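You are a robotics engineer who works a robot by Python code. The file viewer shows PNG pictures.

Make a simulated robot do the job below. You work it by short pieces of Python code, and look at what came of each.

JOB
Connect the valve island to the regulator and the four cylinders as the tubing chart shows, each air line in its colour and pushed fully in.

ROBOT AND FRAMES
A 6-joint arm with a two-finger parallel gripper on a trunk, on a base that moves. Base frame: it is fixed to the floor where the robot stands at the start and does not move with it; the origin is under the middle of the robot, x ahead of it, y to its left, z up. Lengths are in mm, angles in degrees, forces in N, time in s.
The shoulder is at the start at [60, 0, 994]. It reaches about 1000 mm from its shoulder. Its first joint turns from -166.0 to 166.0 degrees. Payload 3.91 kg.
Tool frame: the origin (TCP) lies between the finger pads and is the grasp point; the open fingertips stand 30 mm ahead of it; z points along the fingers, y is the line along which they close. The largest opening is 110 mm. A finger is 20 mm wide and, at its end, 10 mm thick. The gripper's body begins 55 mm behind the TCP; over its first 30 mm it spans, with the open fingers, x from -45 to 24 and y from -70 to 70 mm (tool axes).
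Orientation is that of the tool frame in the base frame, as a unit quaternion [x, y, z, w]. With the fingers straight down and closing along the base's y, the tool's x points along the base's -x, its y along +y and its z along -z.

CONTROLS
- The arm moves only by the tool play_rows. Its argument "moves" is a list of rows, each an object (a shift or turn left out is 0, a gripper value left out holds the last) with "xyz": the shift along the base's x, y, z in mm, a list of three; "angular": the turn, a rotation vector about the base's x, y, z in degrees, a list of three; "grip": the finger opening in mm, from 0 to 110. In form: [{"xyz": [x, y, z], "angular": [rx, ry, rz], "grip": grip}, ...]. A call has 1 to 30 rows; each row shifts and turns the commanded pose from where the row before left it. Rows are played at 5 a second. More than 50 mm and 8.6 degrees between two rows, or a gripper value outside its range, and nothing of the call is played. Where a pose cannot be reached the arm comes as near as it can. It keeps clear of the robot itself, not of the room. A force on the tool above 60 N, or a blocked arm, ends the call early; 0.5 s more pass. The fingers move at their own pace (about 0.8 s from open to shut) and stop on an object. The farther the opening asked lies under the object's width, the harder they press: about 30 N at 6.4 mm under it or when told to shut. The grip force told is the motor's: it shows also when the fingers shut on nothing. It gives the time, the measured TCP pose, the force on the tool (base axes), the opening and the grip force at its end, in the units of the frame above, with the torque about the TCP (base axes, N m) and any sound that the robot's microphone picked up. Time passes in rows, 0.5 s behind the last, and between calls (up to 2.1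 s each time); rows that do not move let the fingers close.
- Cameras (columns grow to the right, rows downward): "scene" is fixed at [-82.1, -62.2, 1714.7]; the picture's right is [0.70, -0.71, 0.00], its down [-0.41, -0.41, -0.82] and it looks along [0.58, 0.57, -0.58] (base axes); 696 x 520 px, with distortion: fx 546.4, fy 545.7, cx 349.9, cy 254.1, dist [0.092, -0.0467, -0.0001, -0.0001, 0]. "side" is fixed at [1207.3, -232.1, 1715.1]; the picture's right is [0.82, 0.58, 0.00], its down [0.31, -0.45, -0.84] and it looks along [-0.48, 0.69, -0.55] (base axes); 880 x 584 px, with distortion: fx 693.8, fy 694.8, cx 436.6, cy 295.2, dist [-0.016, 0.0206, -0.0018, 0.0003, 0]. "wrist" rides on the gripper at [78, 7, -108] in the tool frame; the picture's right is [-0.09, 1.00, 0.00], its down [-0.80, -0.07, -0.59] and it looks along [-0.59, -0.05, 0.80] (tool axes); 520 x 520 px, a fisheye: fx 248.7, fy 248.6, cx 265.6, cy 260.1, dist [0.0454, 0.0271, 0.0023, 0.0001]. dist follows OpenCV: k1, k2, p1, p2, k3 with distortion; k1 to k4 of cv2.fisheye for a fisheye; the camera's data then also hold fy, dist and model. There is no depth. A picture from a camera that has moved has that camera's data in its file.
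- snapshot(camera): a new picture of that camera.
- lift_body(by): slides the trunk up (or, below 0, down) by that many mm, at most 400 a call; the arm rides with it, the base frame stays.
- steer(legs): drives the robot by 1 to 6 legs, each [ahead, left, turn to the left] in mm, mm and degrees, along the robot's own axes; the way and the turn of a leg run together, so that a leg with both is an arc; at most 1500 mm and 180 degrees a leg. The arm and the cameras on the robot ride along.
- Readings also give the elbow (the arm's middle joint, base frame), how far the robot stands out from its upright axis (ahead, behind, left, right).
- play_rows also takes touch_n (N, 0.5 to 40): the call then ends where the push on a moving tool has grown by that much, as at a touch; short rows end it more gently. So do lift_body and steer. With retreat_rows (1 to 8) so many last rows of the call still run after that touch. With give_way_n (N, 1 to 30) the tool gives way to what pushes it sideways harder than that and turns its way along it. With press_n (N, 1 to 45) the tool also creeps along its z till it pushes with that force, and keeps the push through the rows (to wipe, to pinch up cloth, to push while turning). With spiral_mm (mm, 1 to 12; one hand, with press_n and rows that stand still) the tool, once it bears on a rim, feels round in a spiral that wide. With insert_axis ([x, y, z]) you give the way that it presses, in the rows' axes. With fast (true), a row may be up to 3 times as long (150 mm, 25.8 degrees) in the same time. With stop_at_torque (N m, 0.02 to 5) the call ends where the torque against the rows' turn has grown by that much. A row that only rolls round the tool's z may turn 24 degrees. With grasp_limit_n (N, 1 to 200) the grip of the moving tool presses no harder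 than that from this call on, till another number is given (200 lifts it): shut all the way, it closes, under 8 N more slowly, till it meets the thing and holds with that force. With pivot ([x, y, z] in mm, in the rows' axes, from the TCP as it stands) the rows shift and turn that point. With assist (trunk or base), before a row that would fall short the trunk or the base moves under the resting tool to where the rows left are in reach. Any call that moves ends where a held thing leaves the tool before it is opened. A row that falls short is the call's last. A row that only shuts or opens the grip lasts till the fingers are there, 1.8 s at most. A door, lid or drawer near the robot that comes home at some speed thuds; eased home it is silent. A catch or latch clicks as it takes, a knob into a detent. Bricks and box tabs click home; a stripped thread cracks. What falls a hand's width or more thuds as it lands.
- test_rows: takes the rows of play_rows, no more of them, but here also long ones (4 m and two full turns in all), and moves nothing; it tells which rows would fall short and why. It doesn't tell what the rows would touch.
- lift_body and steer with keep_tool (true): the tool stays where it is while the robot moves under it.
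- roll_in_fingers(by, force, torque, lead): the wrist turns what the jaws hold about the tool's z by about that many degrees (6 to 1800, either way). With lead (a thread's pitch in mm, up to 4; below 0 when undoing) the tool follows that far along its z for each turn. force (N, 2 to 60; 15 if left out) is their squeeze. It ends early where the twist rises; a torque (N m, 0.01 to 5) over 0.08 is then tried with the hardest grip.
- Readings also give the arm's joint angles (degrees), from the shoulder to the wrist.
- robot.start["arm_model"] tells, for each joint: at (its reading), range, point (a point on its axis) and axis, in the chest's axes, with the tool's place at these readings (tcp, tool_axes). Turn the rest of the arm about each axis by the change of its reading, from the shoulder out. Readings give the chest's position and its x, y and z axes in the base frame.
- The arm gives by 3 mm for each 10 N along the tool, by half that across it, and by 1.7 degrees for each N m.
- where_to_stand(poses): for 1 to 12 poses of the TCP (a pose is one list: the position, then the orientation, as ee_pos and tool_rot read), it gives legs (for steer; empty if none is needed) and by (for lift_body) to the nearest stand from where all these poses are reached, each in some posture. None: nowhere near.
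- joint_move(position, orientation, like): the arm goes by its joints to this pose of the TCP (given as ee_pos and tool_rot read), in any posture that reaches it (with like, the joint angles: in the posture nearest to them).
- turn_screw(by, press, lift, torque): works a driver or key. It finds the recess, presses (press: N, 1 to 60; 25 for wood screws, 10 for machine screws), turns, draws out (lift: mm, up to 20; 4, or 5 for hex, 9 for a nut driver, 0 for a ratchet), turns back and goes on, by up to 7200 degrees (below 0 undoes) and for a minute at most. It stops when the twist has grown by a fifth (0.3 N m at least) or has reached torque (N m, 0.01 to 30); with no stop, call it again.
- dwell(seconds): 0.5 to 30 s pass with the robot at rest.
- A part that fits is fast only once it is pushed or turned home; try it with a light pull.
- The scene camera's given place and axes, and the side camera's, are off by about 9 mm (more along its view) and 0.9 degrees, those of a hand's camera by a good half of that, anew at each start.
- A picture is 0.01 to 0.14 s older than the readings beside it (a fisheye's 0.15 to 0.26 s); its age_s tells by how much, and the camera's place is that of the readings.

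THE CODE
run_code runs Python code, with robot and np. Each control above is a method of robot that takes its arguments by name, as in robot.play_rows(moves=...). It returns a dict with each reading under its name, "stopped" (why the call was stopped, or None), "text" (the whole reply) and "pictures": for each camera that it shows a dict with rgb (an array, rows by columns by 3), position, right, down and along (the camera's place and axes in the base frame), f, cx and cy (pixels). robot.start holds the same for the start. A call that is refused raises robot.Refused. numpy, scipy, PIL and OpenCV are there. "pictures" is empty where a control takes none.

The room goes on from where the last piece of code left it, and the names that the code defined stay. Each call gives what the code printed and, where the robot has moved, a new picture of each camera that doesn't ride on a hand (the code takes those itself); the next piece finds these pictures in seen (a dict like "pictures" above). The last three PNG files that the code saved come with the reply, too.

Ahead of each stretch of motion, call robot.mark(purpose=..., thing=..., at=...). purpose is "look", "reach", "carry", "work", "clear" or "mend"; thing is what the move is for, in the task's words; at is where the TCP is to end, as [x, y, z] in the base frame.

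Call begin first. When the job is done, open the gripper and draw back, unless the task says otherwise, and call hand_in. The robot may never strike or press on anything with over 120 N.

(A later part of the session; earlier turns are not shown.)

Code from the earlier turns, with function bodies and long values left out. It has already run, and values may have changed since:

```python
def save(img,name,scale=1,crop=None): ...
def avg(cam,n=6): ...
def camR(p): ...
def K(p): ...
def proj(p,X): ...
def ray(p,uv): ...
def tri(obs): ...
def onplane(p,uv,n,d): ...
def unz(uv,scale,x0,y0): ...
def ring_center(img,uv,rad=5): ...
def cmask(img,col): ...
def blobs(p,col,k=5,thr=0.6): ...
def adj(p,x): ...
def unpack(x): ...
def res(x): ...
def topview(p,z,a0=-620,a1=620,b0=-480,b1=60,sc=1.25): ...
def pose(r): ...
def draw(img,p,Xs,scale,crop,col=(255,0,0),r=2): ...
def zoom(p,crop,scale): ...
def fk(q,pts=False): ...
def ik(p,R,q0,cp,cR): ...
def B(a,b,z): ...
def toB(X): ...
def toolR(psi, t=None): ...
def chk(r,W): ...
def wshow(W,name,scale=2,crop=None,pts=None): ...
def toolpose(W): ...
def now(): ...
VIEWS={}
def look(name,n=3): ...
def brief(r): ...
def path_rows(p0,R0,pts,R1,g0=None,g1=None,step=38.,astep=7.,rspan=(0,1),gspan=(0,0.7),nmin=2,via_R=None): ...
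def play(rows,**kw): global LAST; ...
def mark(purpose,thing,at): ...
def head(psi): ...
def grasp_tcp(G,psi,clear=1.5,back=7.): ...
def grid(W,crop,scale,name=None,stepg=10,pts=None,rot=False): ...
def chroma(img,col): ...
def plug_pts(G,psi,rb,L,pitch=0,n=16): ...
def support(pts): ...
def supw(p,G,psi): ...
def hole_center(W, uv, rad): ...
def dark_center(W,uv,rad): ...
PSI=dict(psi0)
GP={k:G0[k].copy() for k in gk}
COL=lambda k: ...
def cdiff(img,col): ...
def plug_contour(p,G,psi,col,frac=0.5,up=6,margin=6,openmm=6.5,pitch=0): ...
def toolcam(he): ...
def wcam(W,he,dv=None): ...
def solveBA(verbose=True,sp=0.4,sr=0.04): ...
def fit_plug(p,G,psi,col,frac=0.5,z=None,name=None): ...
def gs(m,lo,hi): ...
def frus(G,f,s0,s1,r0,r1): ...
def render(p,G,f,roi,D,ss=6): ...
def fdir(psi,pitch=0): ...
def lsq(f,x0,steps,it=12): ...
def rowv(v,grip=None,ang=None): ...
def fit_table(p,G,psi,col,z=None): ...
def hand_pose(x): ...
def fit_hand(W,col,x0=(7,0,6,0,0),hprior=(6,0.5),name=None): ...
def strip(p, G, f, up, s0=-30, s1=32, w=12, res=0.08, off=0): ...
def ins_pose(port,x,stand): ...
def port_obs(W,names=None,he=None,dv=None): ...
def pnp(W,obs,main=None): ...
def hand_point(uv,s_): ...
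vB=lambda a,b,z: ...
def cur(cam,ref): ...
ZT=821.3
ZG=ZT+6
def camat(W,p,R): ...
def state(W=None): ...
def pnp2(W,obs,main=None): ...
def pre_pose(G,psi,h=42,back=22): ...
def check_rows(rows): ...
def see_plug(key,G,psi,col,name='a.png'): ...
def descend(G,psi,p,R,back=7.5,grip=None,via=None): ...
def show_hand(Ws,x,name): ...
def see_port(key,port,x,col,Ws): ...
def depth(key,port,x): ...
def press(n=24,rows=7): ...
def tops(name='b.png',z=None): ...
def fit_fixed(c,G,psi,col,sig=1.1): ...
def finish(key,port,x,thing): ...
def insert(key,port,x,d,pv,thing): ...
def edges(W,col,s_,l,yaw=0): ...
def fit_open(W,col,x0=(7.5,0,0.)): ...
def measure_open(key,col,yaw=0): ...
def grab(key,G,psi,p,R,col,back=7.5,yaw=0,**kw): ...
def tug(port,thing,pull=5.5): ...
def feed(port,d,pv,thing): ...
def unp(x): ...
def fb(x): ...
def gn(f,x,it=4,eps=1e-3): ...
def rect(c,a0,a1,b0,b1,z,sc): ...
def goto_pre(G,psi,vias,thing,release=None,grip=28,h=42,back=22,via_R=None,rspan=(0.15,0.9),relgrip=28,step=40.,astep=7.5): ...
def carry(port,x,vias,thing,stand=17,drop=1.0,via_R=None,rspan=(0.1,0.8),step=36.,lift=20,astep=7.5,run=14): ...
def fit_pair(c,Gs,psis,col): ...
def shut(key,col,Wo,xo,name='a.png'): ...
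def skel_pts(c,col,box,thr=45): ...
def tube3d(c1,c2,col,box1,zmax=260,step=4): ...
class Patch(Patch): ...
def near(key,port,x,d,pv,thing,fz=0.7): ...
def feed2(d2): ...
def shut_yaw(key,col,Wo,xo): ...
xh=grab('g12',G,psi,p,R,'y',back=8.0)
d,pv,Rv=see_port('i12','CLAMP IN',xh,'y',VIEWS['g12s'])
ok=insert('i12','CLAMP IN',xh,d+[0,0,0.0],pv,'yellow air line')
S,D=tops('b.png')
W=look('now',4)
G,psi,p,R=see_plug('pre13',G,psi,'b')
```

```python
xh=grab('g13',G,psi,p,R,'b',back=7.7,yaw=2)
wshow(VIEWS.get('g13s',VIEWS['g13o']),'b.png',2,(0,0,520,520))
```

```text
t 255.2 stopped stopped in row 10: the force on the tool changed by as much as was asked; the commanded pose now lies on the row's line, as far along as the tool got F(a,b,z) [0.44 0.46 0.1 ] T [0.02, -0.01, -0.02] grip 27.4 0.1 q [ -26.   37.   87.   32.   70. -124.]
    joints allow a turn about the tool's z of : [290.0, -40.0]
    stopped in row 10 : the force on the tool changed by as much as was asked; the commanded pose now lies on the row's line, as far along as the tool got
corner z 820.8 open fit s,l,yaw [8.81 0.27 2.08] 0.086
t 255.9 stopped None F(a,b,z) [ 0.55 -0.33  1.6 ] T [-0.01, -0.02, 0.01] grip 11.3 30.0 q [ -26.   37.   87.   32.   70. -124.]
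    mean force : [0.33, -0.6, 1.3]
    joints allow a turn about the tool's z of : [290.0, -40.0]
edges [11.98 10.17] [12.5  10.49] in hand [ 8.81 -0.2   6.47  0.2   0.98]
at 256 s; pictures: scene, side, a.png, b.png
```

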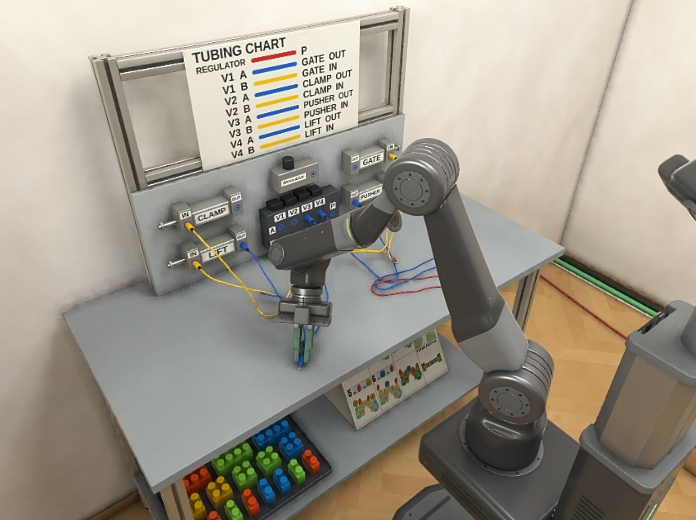

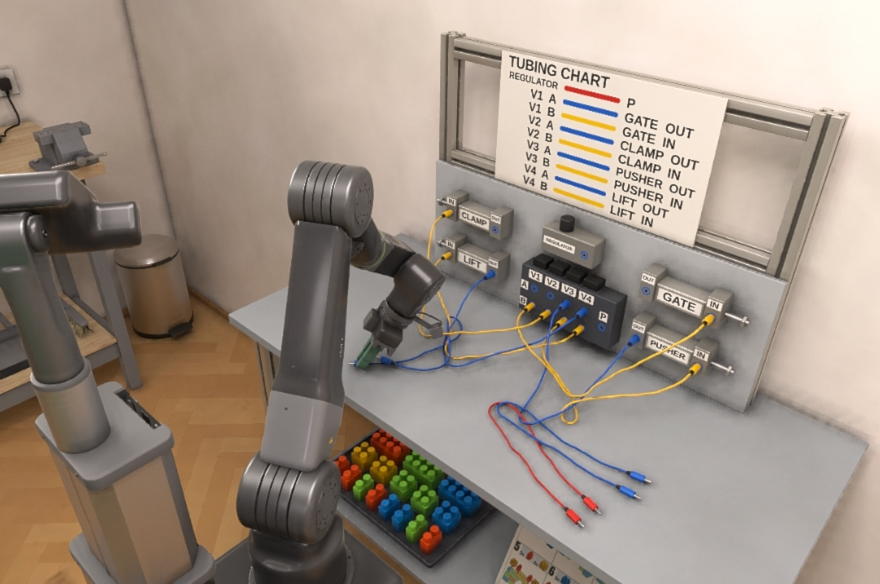

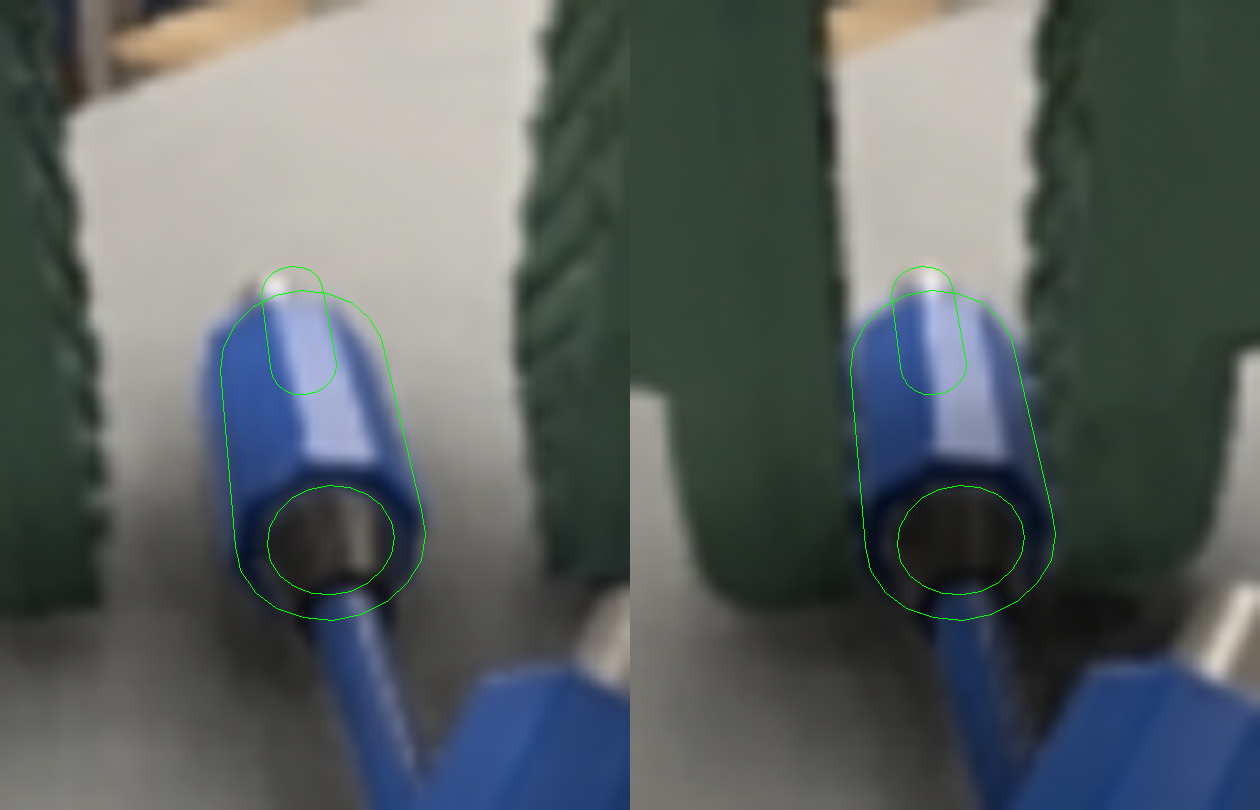

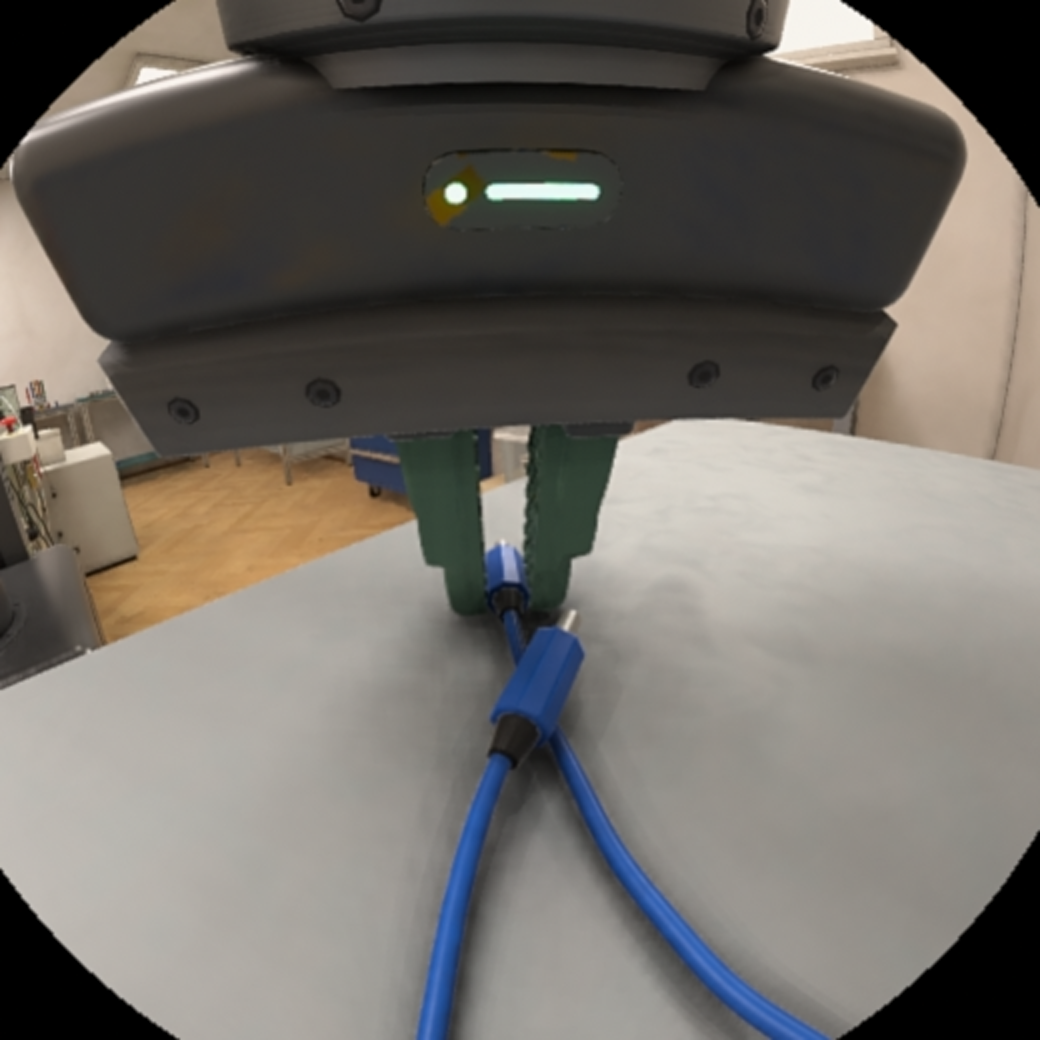

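```python
xh=np.array([8.9,-0.2,6.35,0.2,0.7])
carry('CLAMP OUT',xh,[(-264,-327,ZT+6),(-298,-296,ZT+26),(-305,-255,ZT+110),(-252,-178,ZT+203),(-202,-92,ZT+212)],'blue air line',step=28,lift=0,rspan=(0.04,0.88),astep=8)
d,pv,Rv=see_port('i13','CLAMP OUT',xh,'b',VIEWS['g13s'])
S,D=tops('c.png')
```

```text
t 261.2 stopped None F(a,b,z) [0.67 0.29 0.1 ] T [-0.05, 0.02, 0.04] grip 11.3 30.3 q [-25.  38.  58. -16.  56.  31.]
    mean force : [0.02, -0.3, 0.05]
    joints allow a turn about the tool's z of : [140.0, -200.0]
pnp [0.52 0.67 0.8  0.05 0.01 0.01] {'CLAMP OUT': [-0.0, 0.0], 'REG': [-0.2, 0.2], 'V1A': [0.2, 0.0], 'V2A': [0.3, -0.1]} 
tip to hole [ 1.12 16.04  0.24] axis yaw,pitch [-0.28 -0.23] edges then/now [12.46 10.43] [12.25 10.33]
at 261 s; pictures: scene, side, a.png, b.png, c.png
```

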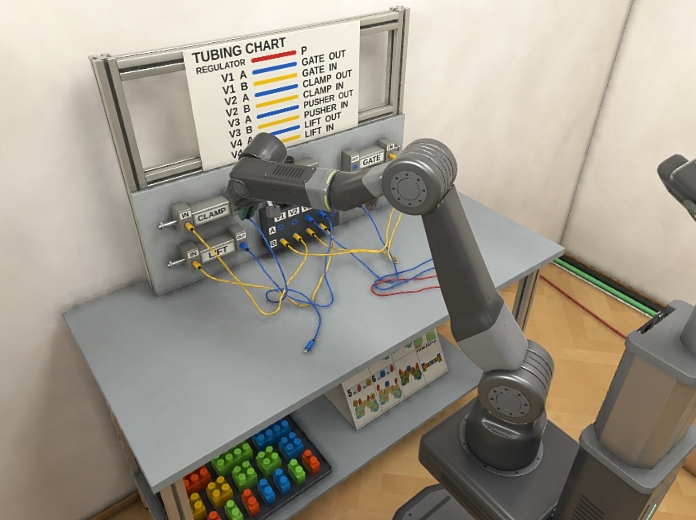

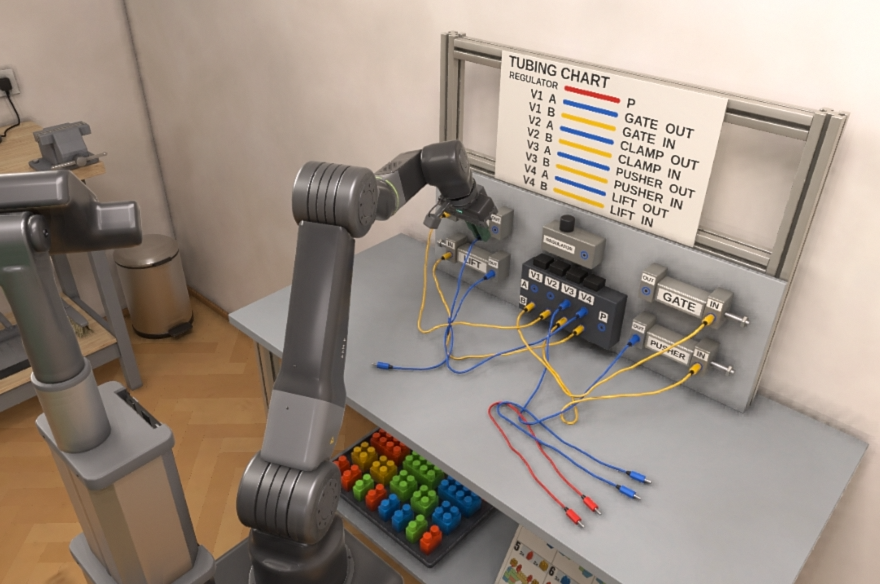

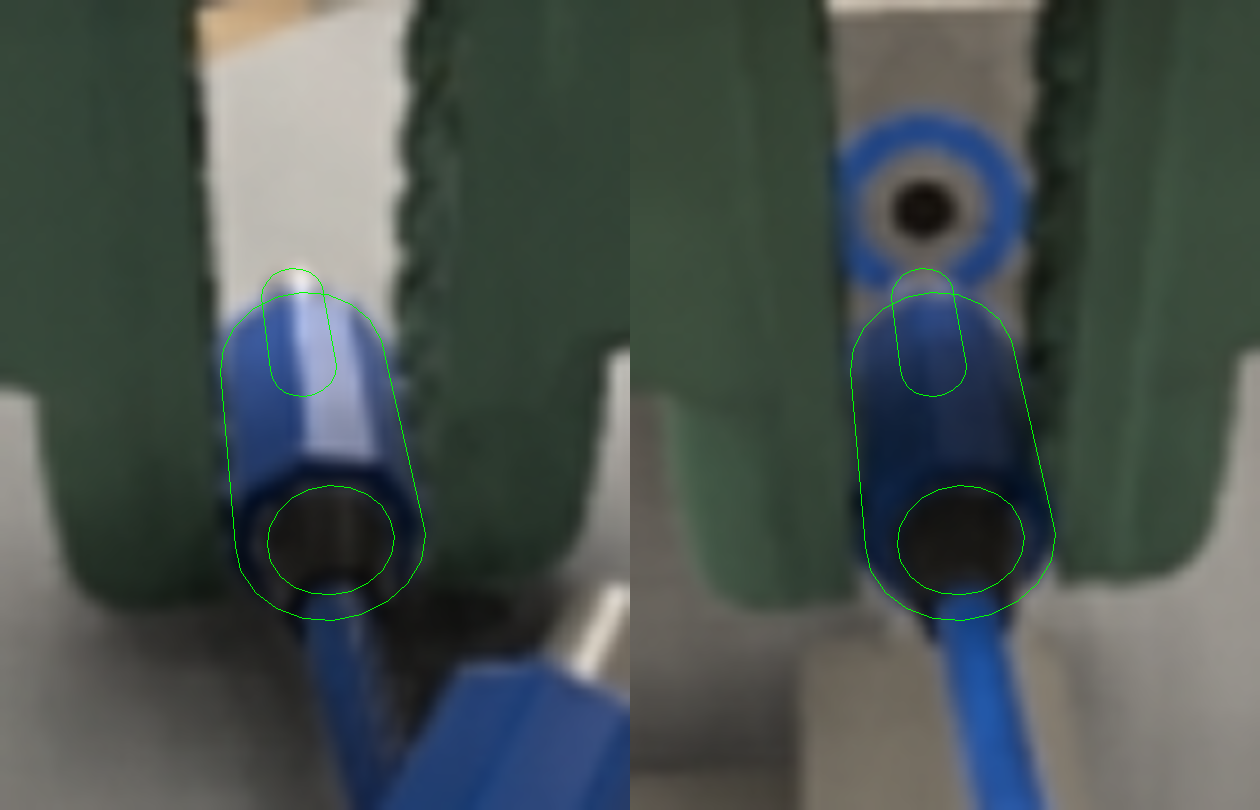

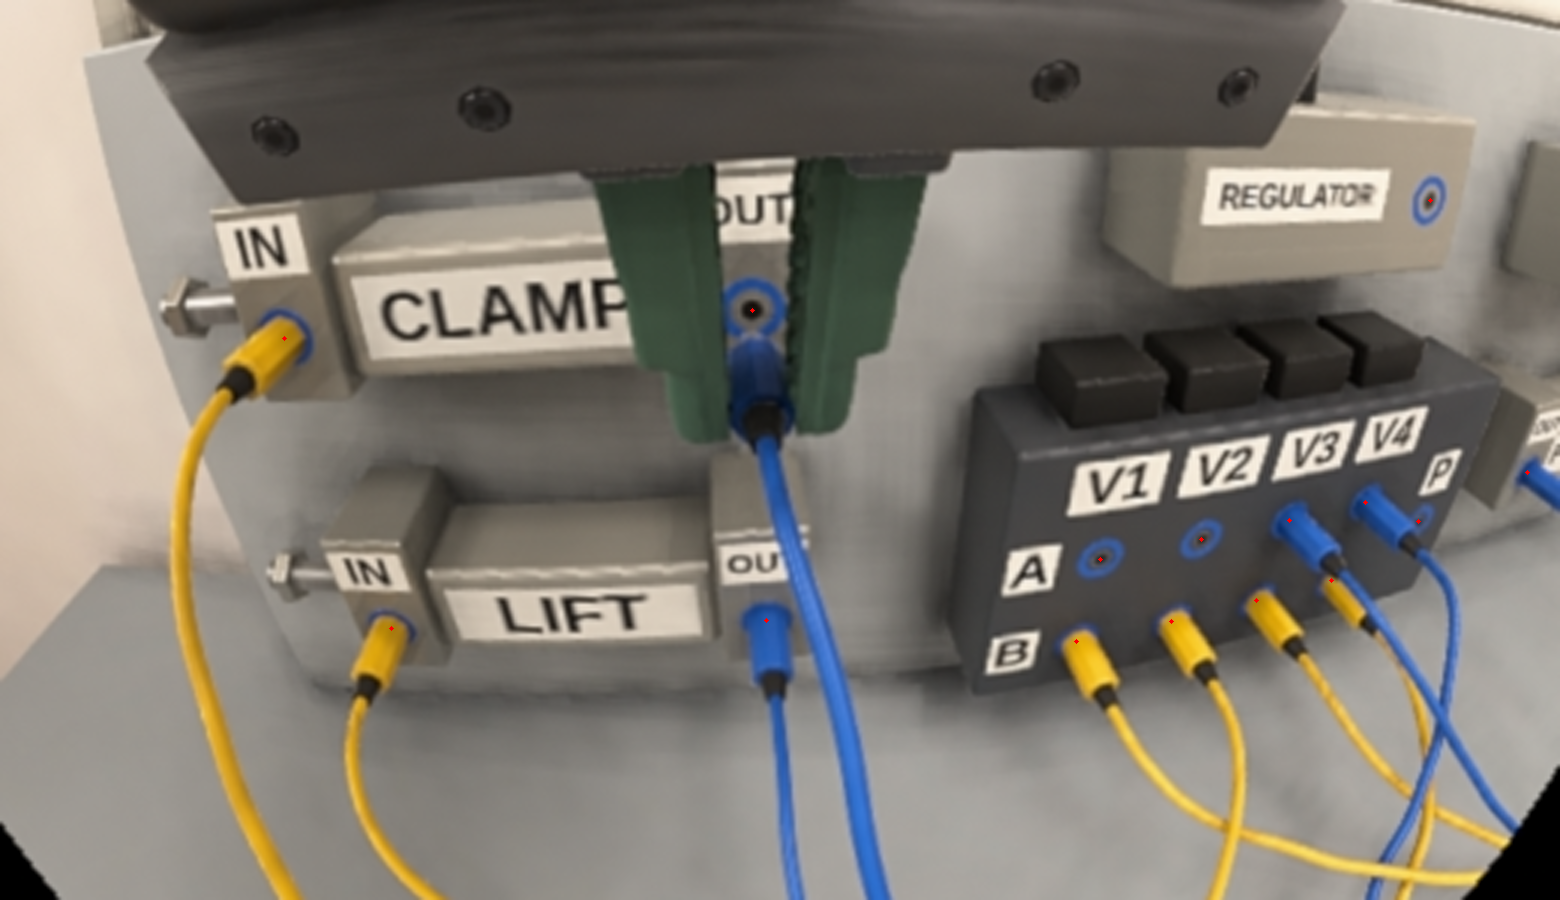

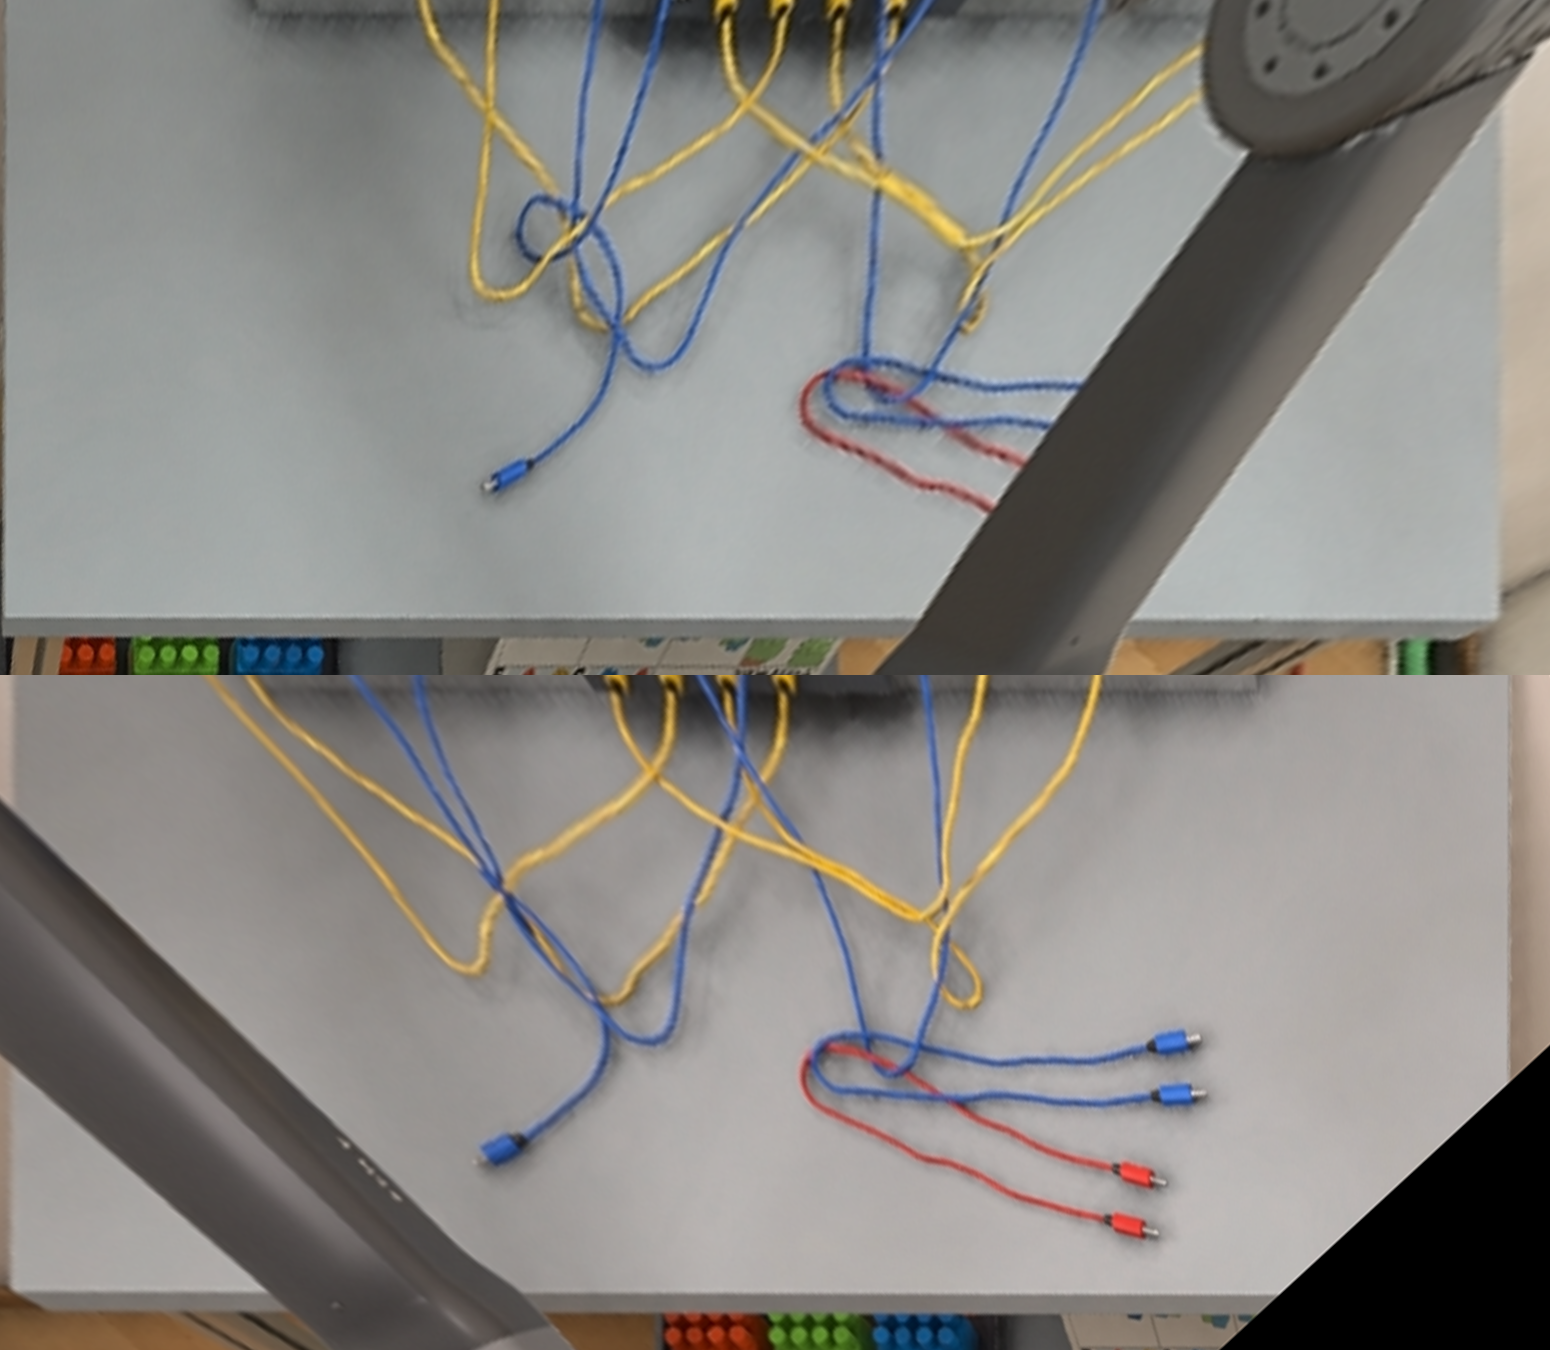

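```python
ok=insert('i13','CLAMP OUT',xh,d+[0,0,0.3],pv,'blue air line'); print(ok)
S,D=tops('b.png')
save(np.hstack([zoom(S,(240,255,350,370),8),zoom(D,(370,280,500,395),8)]),'c.png')
a=fit_fixed(S,B(-211,-320,ZG),120,'b'); b=fit_fixed(D,B(-211,-320,ZG),120,'b'); print(toB(a[0]),a[1:],toB(b[0]),b[1:])
```

```text
t 263.9 stopped stopped in row 11: the force on the tool changed by as much as was asked; the commanded pose now lies on the row's line, as far along as the tool got F(a,b,z) [-0.99  1.38  0.  ] T [0.05, 0.01, 0.0] grip 11.3 29.5 q [-24.  41.  53. -15.  58.  29.]
    joints allow a turn about the tool's z of : [140.0, -200.0]
    stopped in row 11 : the force on the tool changed by as much as was asked; the commanded pose now lies on the row's line, as far along as the tool got
   tip vs hole [-0.13  6.74  0.11] ['REG', 'V1A', 'V2A']
t 265.4 stopped None F(a,b,z) [  2.23 -20.89  -2.2 ] T [-0.54, 0.06, 0.01] grip 11.2 29.8 q [-24.  42.  50. -14.  61.  28.]
    mean force : [-0.06, -13.69, -1.92]
    joints allow a turn about the tool's z of : [140.0, -200.0]
    heard : snap
   tip vs hole [-0.18 11.69  0.01] ['REG', 'V1A', 'V2A']
t 266.5 stopped None F(a,b,z) [-0.89  6.04 -0.7 ] T [0.11, 0.01, 0.02] grip 11.3 30.3 q [-24.  41.  53. -15.  58.  29.]
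    mean force : [0.08, 5.44, -0.4]
    joints allow a turn about the tool's z of : [140.0, -200.0]
   tip vs hole [-0.42 11.61  0.29] ['REG', 'V1A', 'V2A']
True
[-213.58 -324.72  827.3 ] (124.11042757160307, 0.040753013991723326) [-213.41 -325.14  827.3 ] (124.7248101131762, 0.02203269082091419)
at 267 s; pictures: scene, side, a.png, b.png, c.png
```

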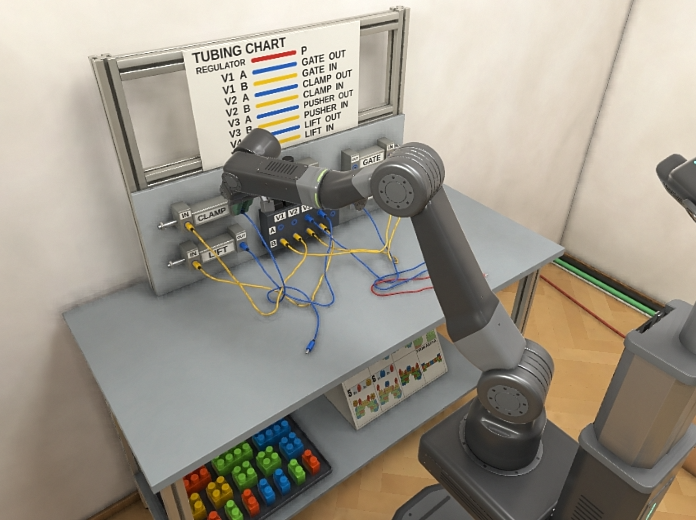

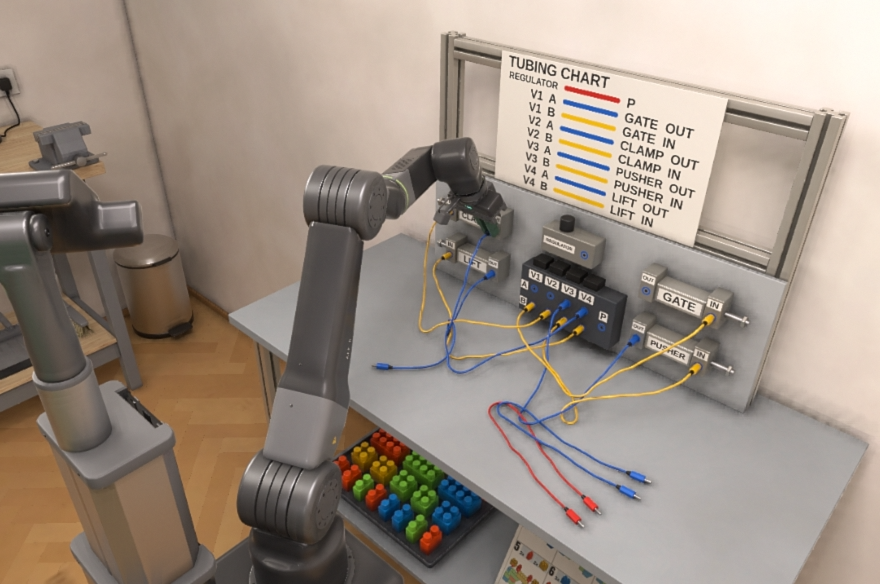

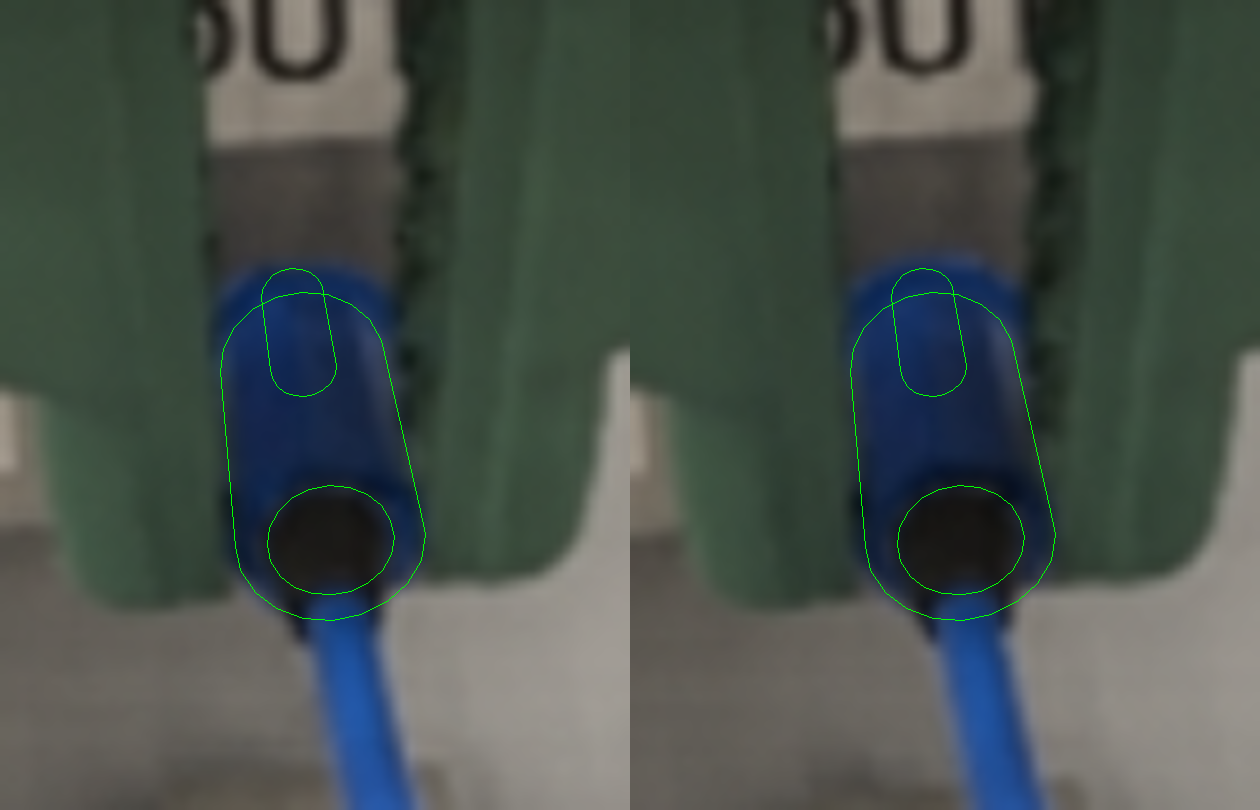

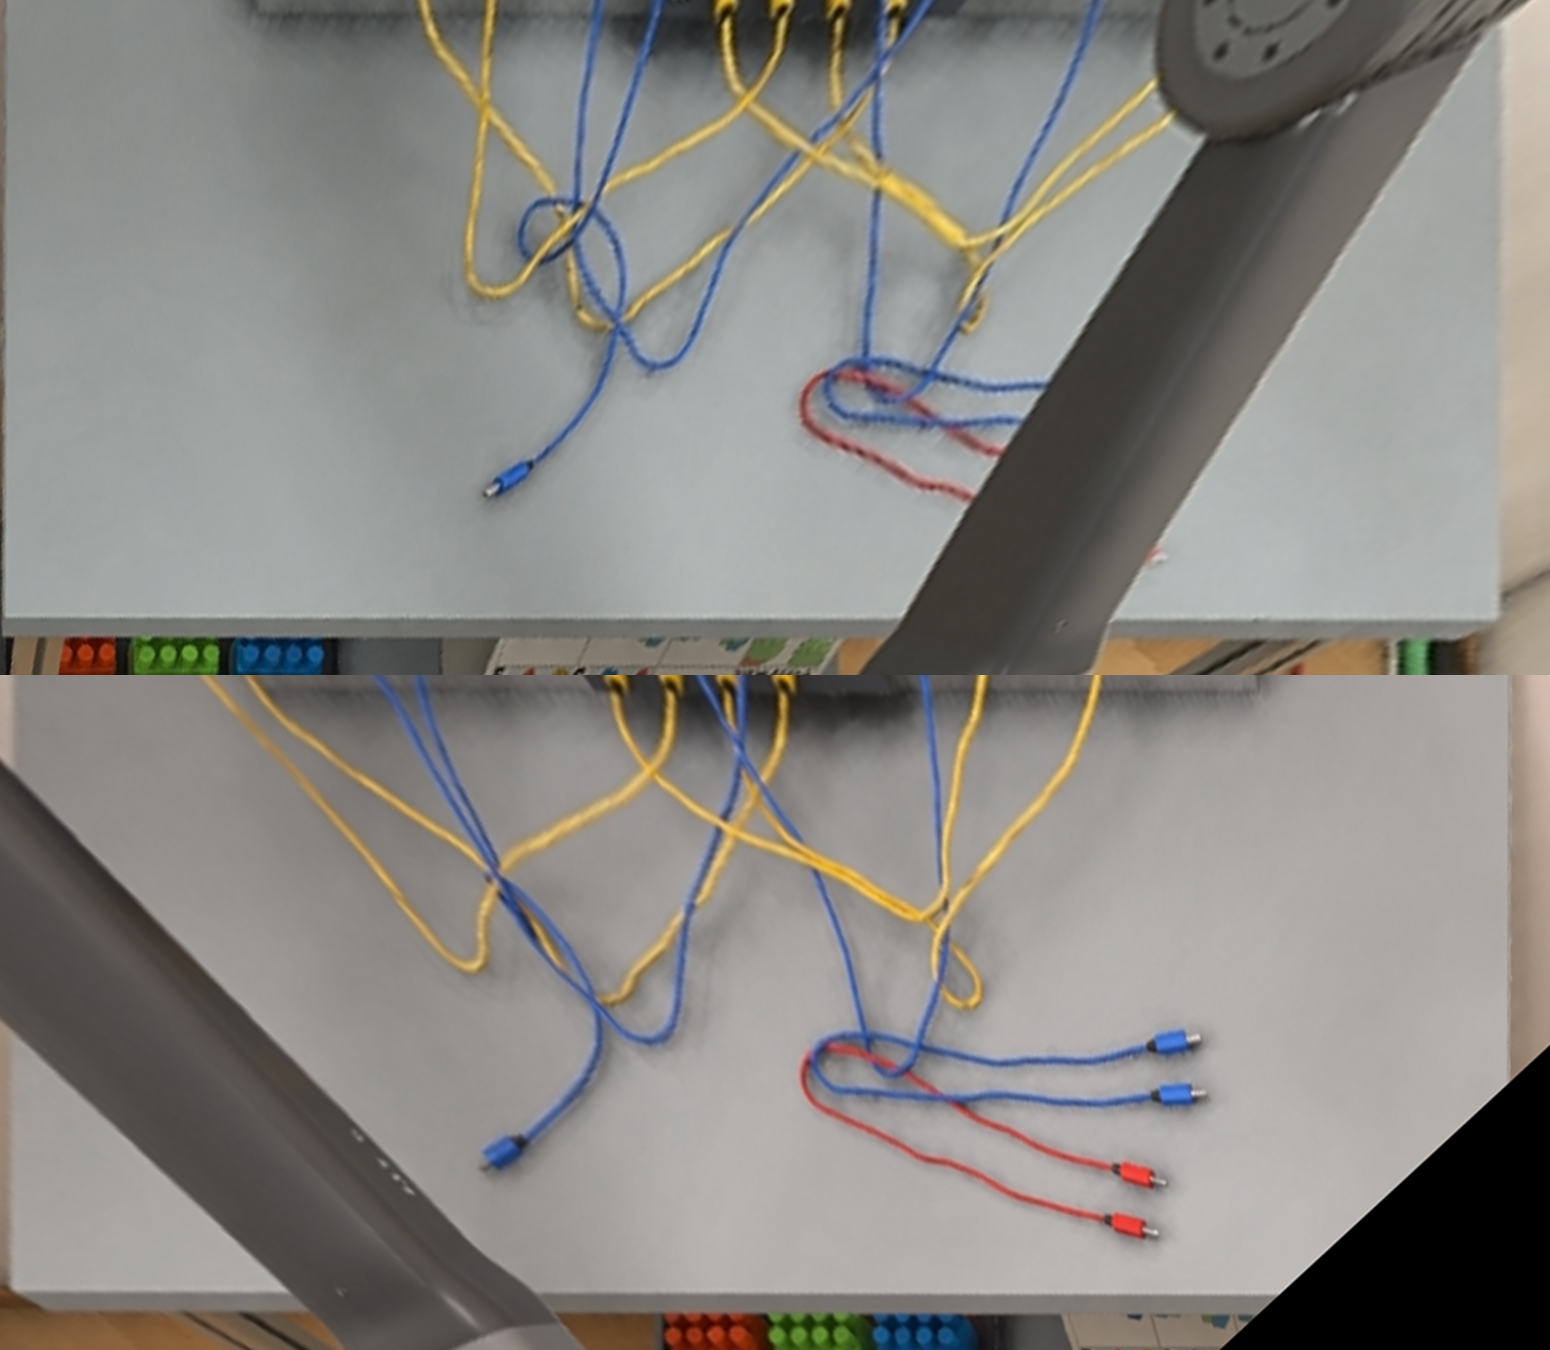

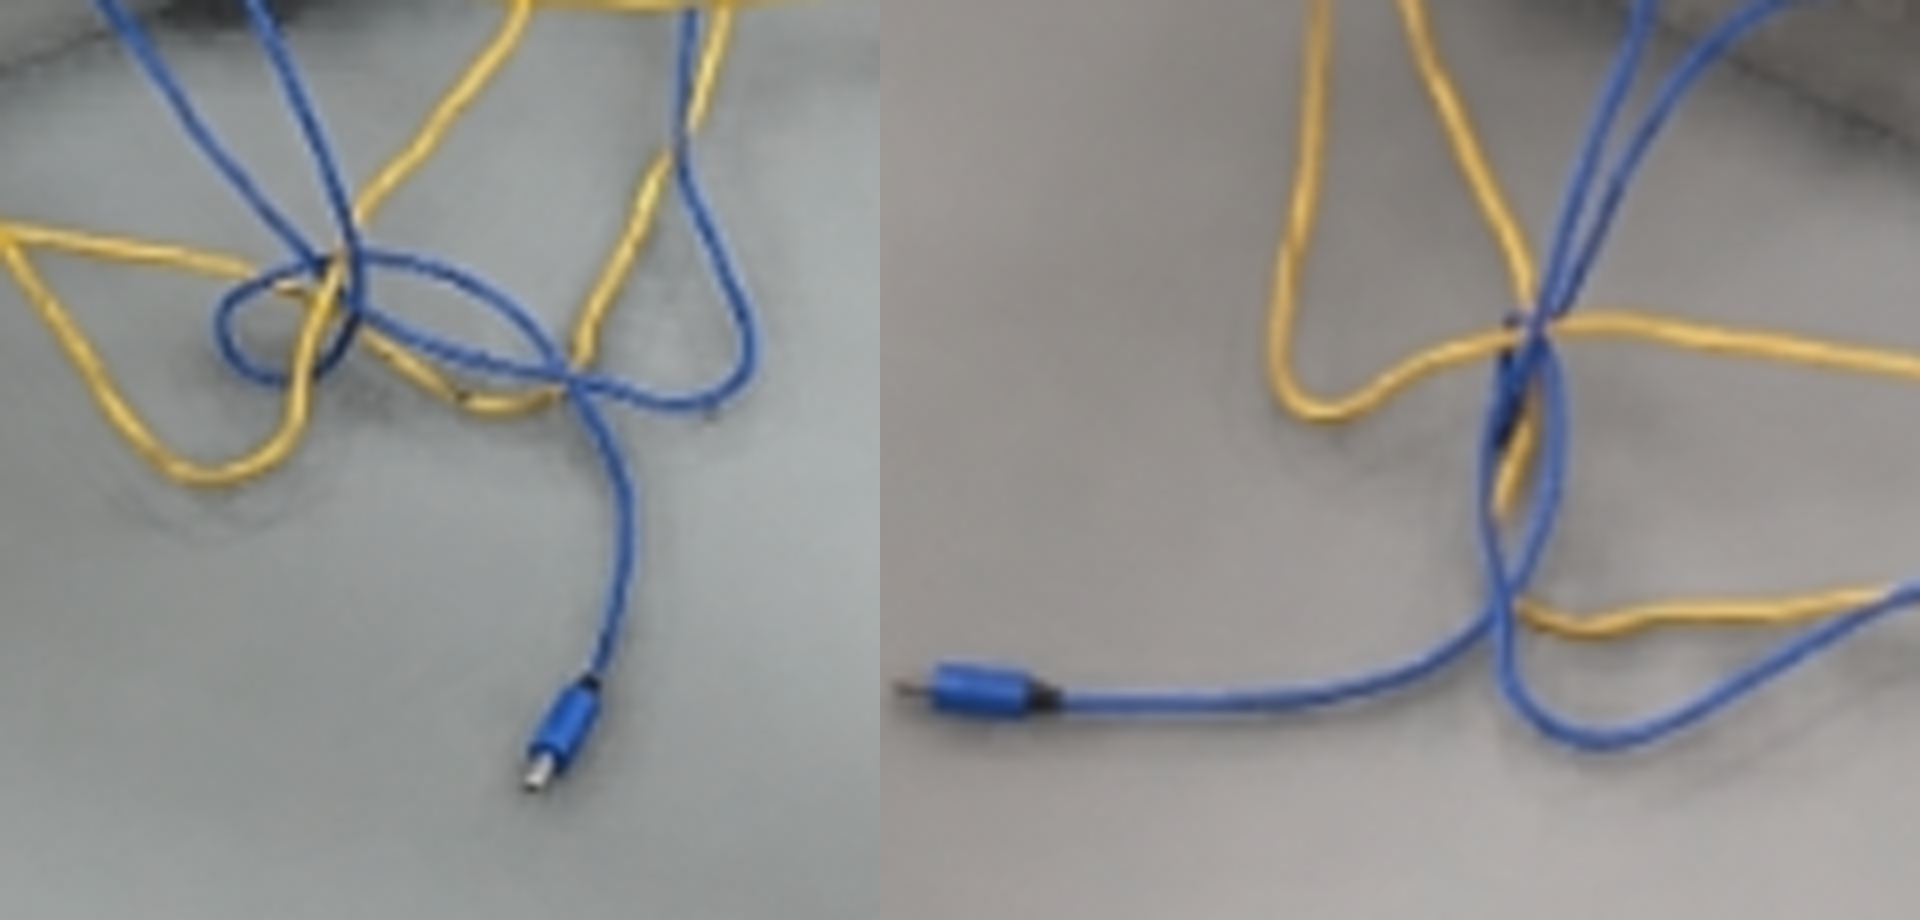

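```python
G=(a[0]+b[0])/2; psi=124.4
goto_pre(G,120,[(-198,-100,ZT+228),(-200,-210,ZT+180),(-195,-288,ZT+95)],'blue air line (free end, for V2 A)',release='blue air line in CLAMP OUT',grip=28,relgrip=28,h=42,back=22,step=36,astep=8.4,rspan=(0.08,0.96))
G,psi,p,R=see_plug('pre14',G,psi,'b')
wshow(VIEWS['pre14'],'b.png',2,(0,0,520,520))
```

```text
t 268.2 stopped None F(a,b,z) [ 0.42 -0.15 -0.9 ] T [0.02, 0.0, 0.02] grip 28.3 0.1 q [-24.  41.  53. -15.  58.  29.]
    mean force : [-0.07, -0.68, 0.16]
    joints allow a turn about the tool's z of : [140.0, -200.0]
t 273.0 stopped None F(a,b,z) [-0.56 -0.38  0.4 ] T [-0.03, -0.01, 0.01] grip 28.3 0.0 q [ -17.   32.   87.   33.   72. -116.]
    joints allow a turn about the tool's z of : [280.0, -50.0]
ports [] [0. 0. 0. 0. 0. 0.] plug [-215.22 -325.31  827.3 ] 122.6 err 0.054 moved [-1.72 -0.38  0.  ]
at 273 s; pictures: scene, side, a.png, b.png
```

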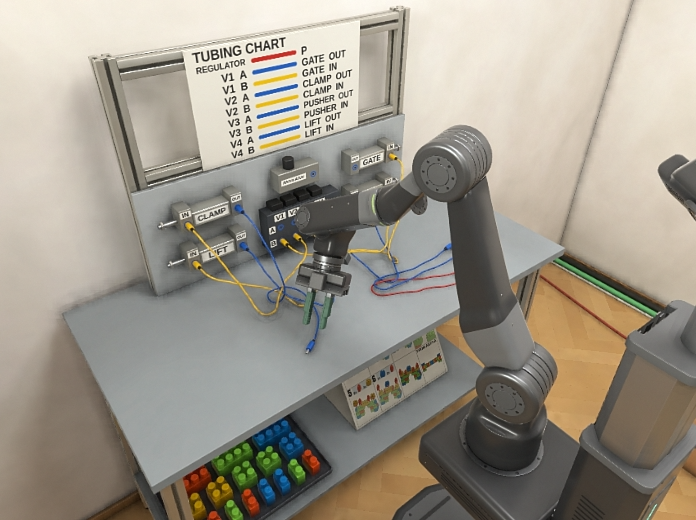

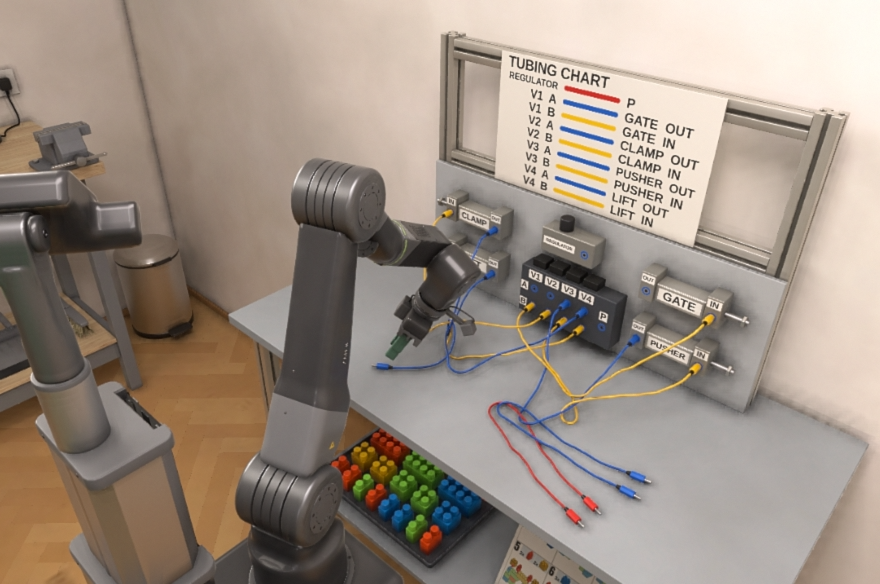

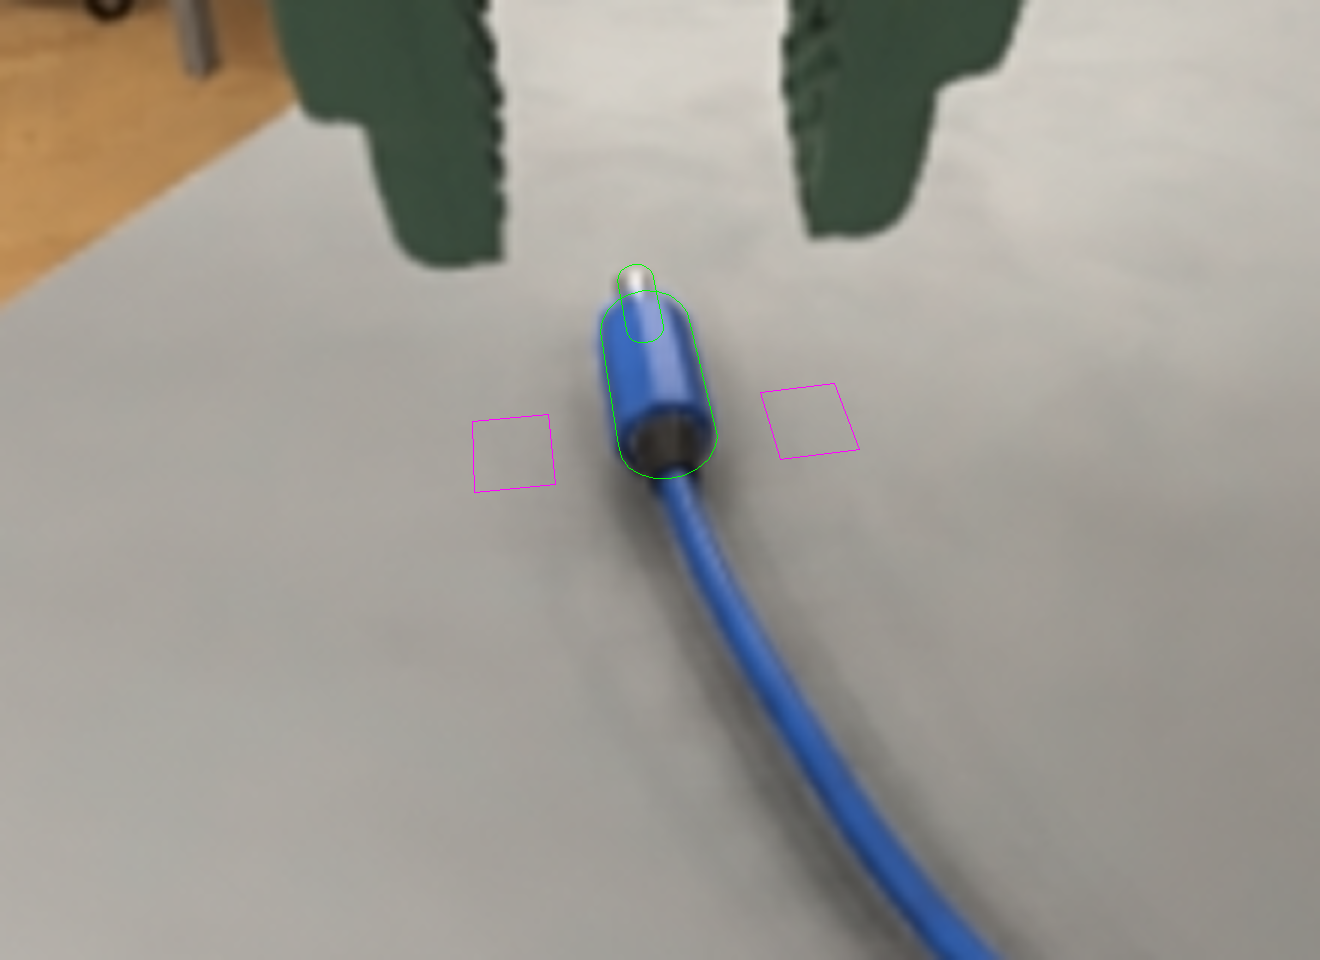

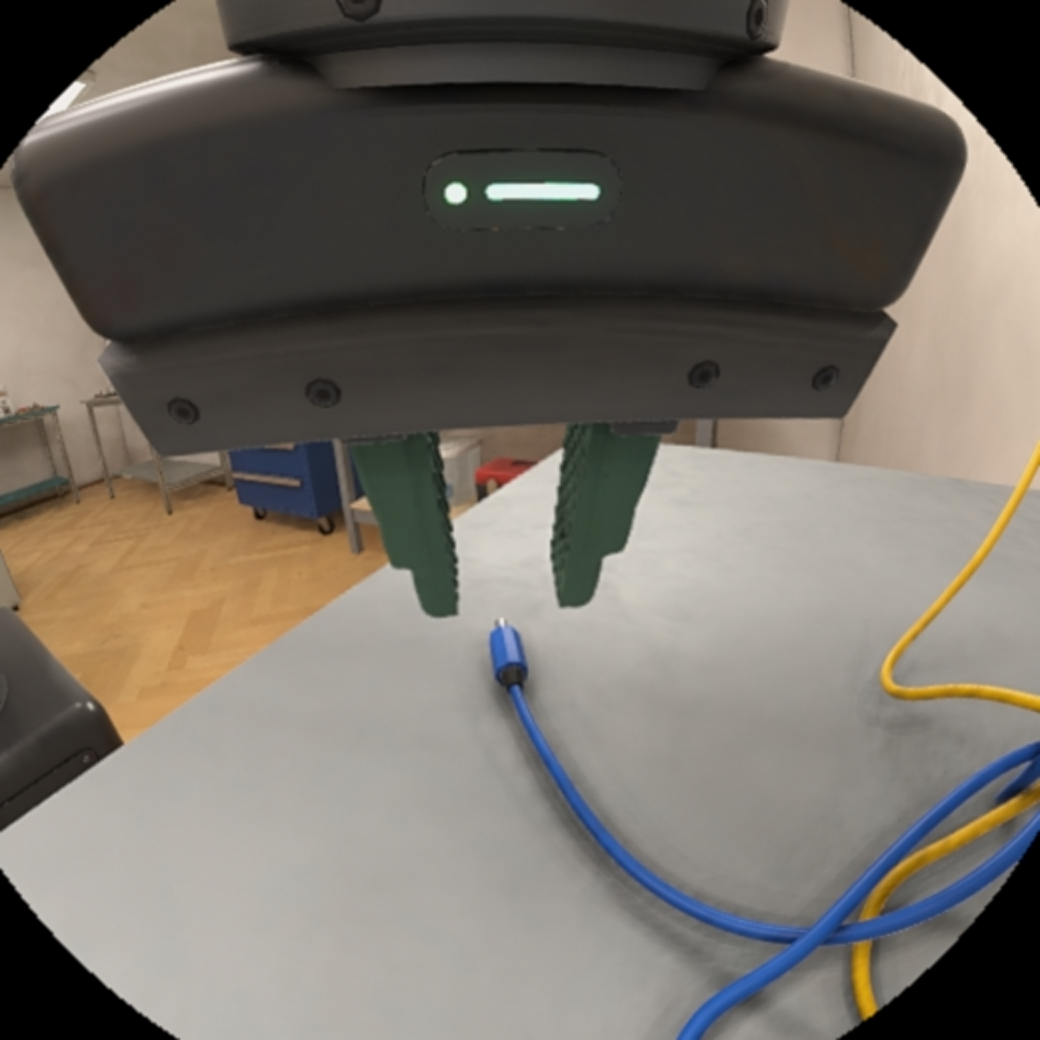

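```python
xh=grab('g14',G,psi,p,R,'b',back=7.2,yaw=1)
```

```text
t 276.2 stopped stopped in row 9: the force on the tool changed by as much as was asked; the commanded pose now lies on the row's line, as far along as the tool got F(a,b,z) [-0.01 -0.71 -0.6 ] T [-0.01, -0.04, 0.02] grip 28.3 0.1 q [ -20.   36.   89.   34.   67. -119.]
    joints allow a turn about the tool's z of : [290.0, -50.0]
    stopped in row 9 : the force on the tool changed by as much as was asked; the commanded pose now lies on the row's line, as far along as the tool got
corner z 820.5 open fit s,l,yaw [ 8.18 -1.23  1.07] 0.091
t 277.0 stopped None F(a,b,z) [0.15 0.42 1.2 ] T [0.03, 0.02, -0.01] grip 11.1 29.4 q [ -20.   36.   89.   34.   66. -119.]
    mean force : [0.1, 0.28, 1.26]
    joints allow a turn about the tool's z of : [290.0, -50.0]
edges [11.8  10.28] [11.84 10.47] in hand [ 8.18 -0.2   6.15  0.2  -0.2 ]
at 277 s; pictures: scene, side, a.png
```

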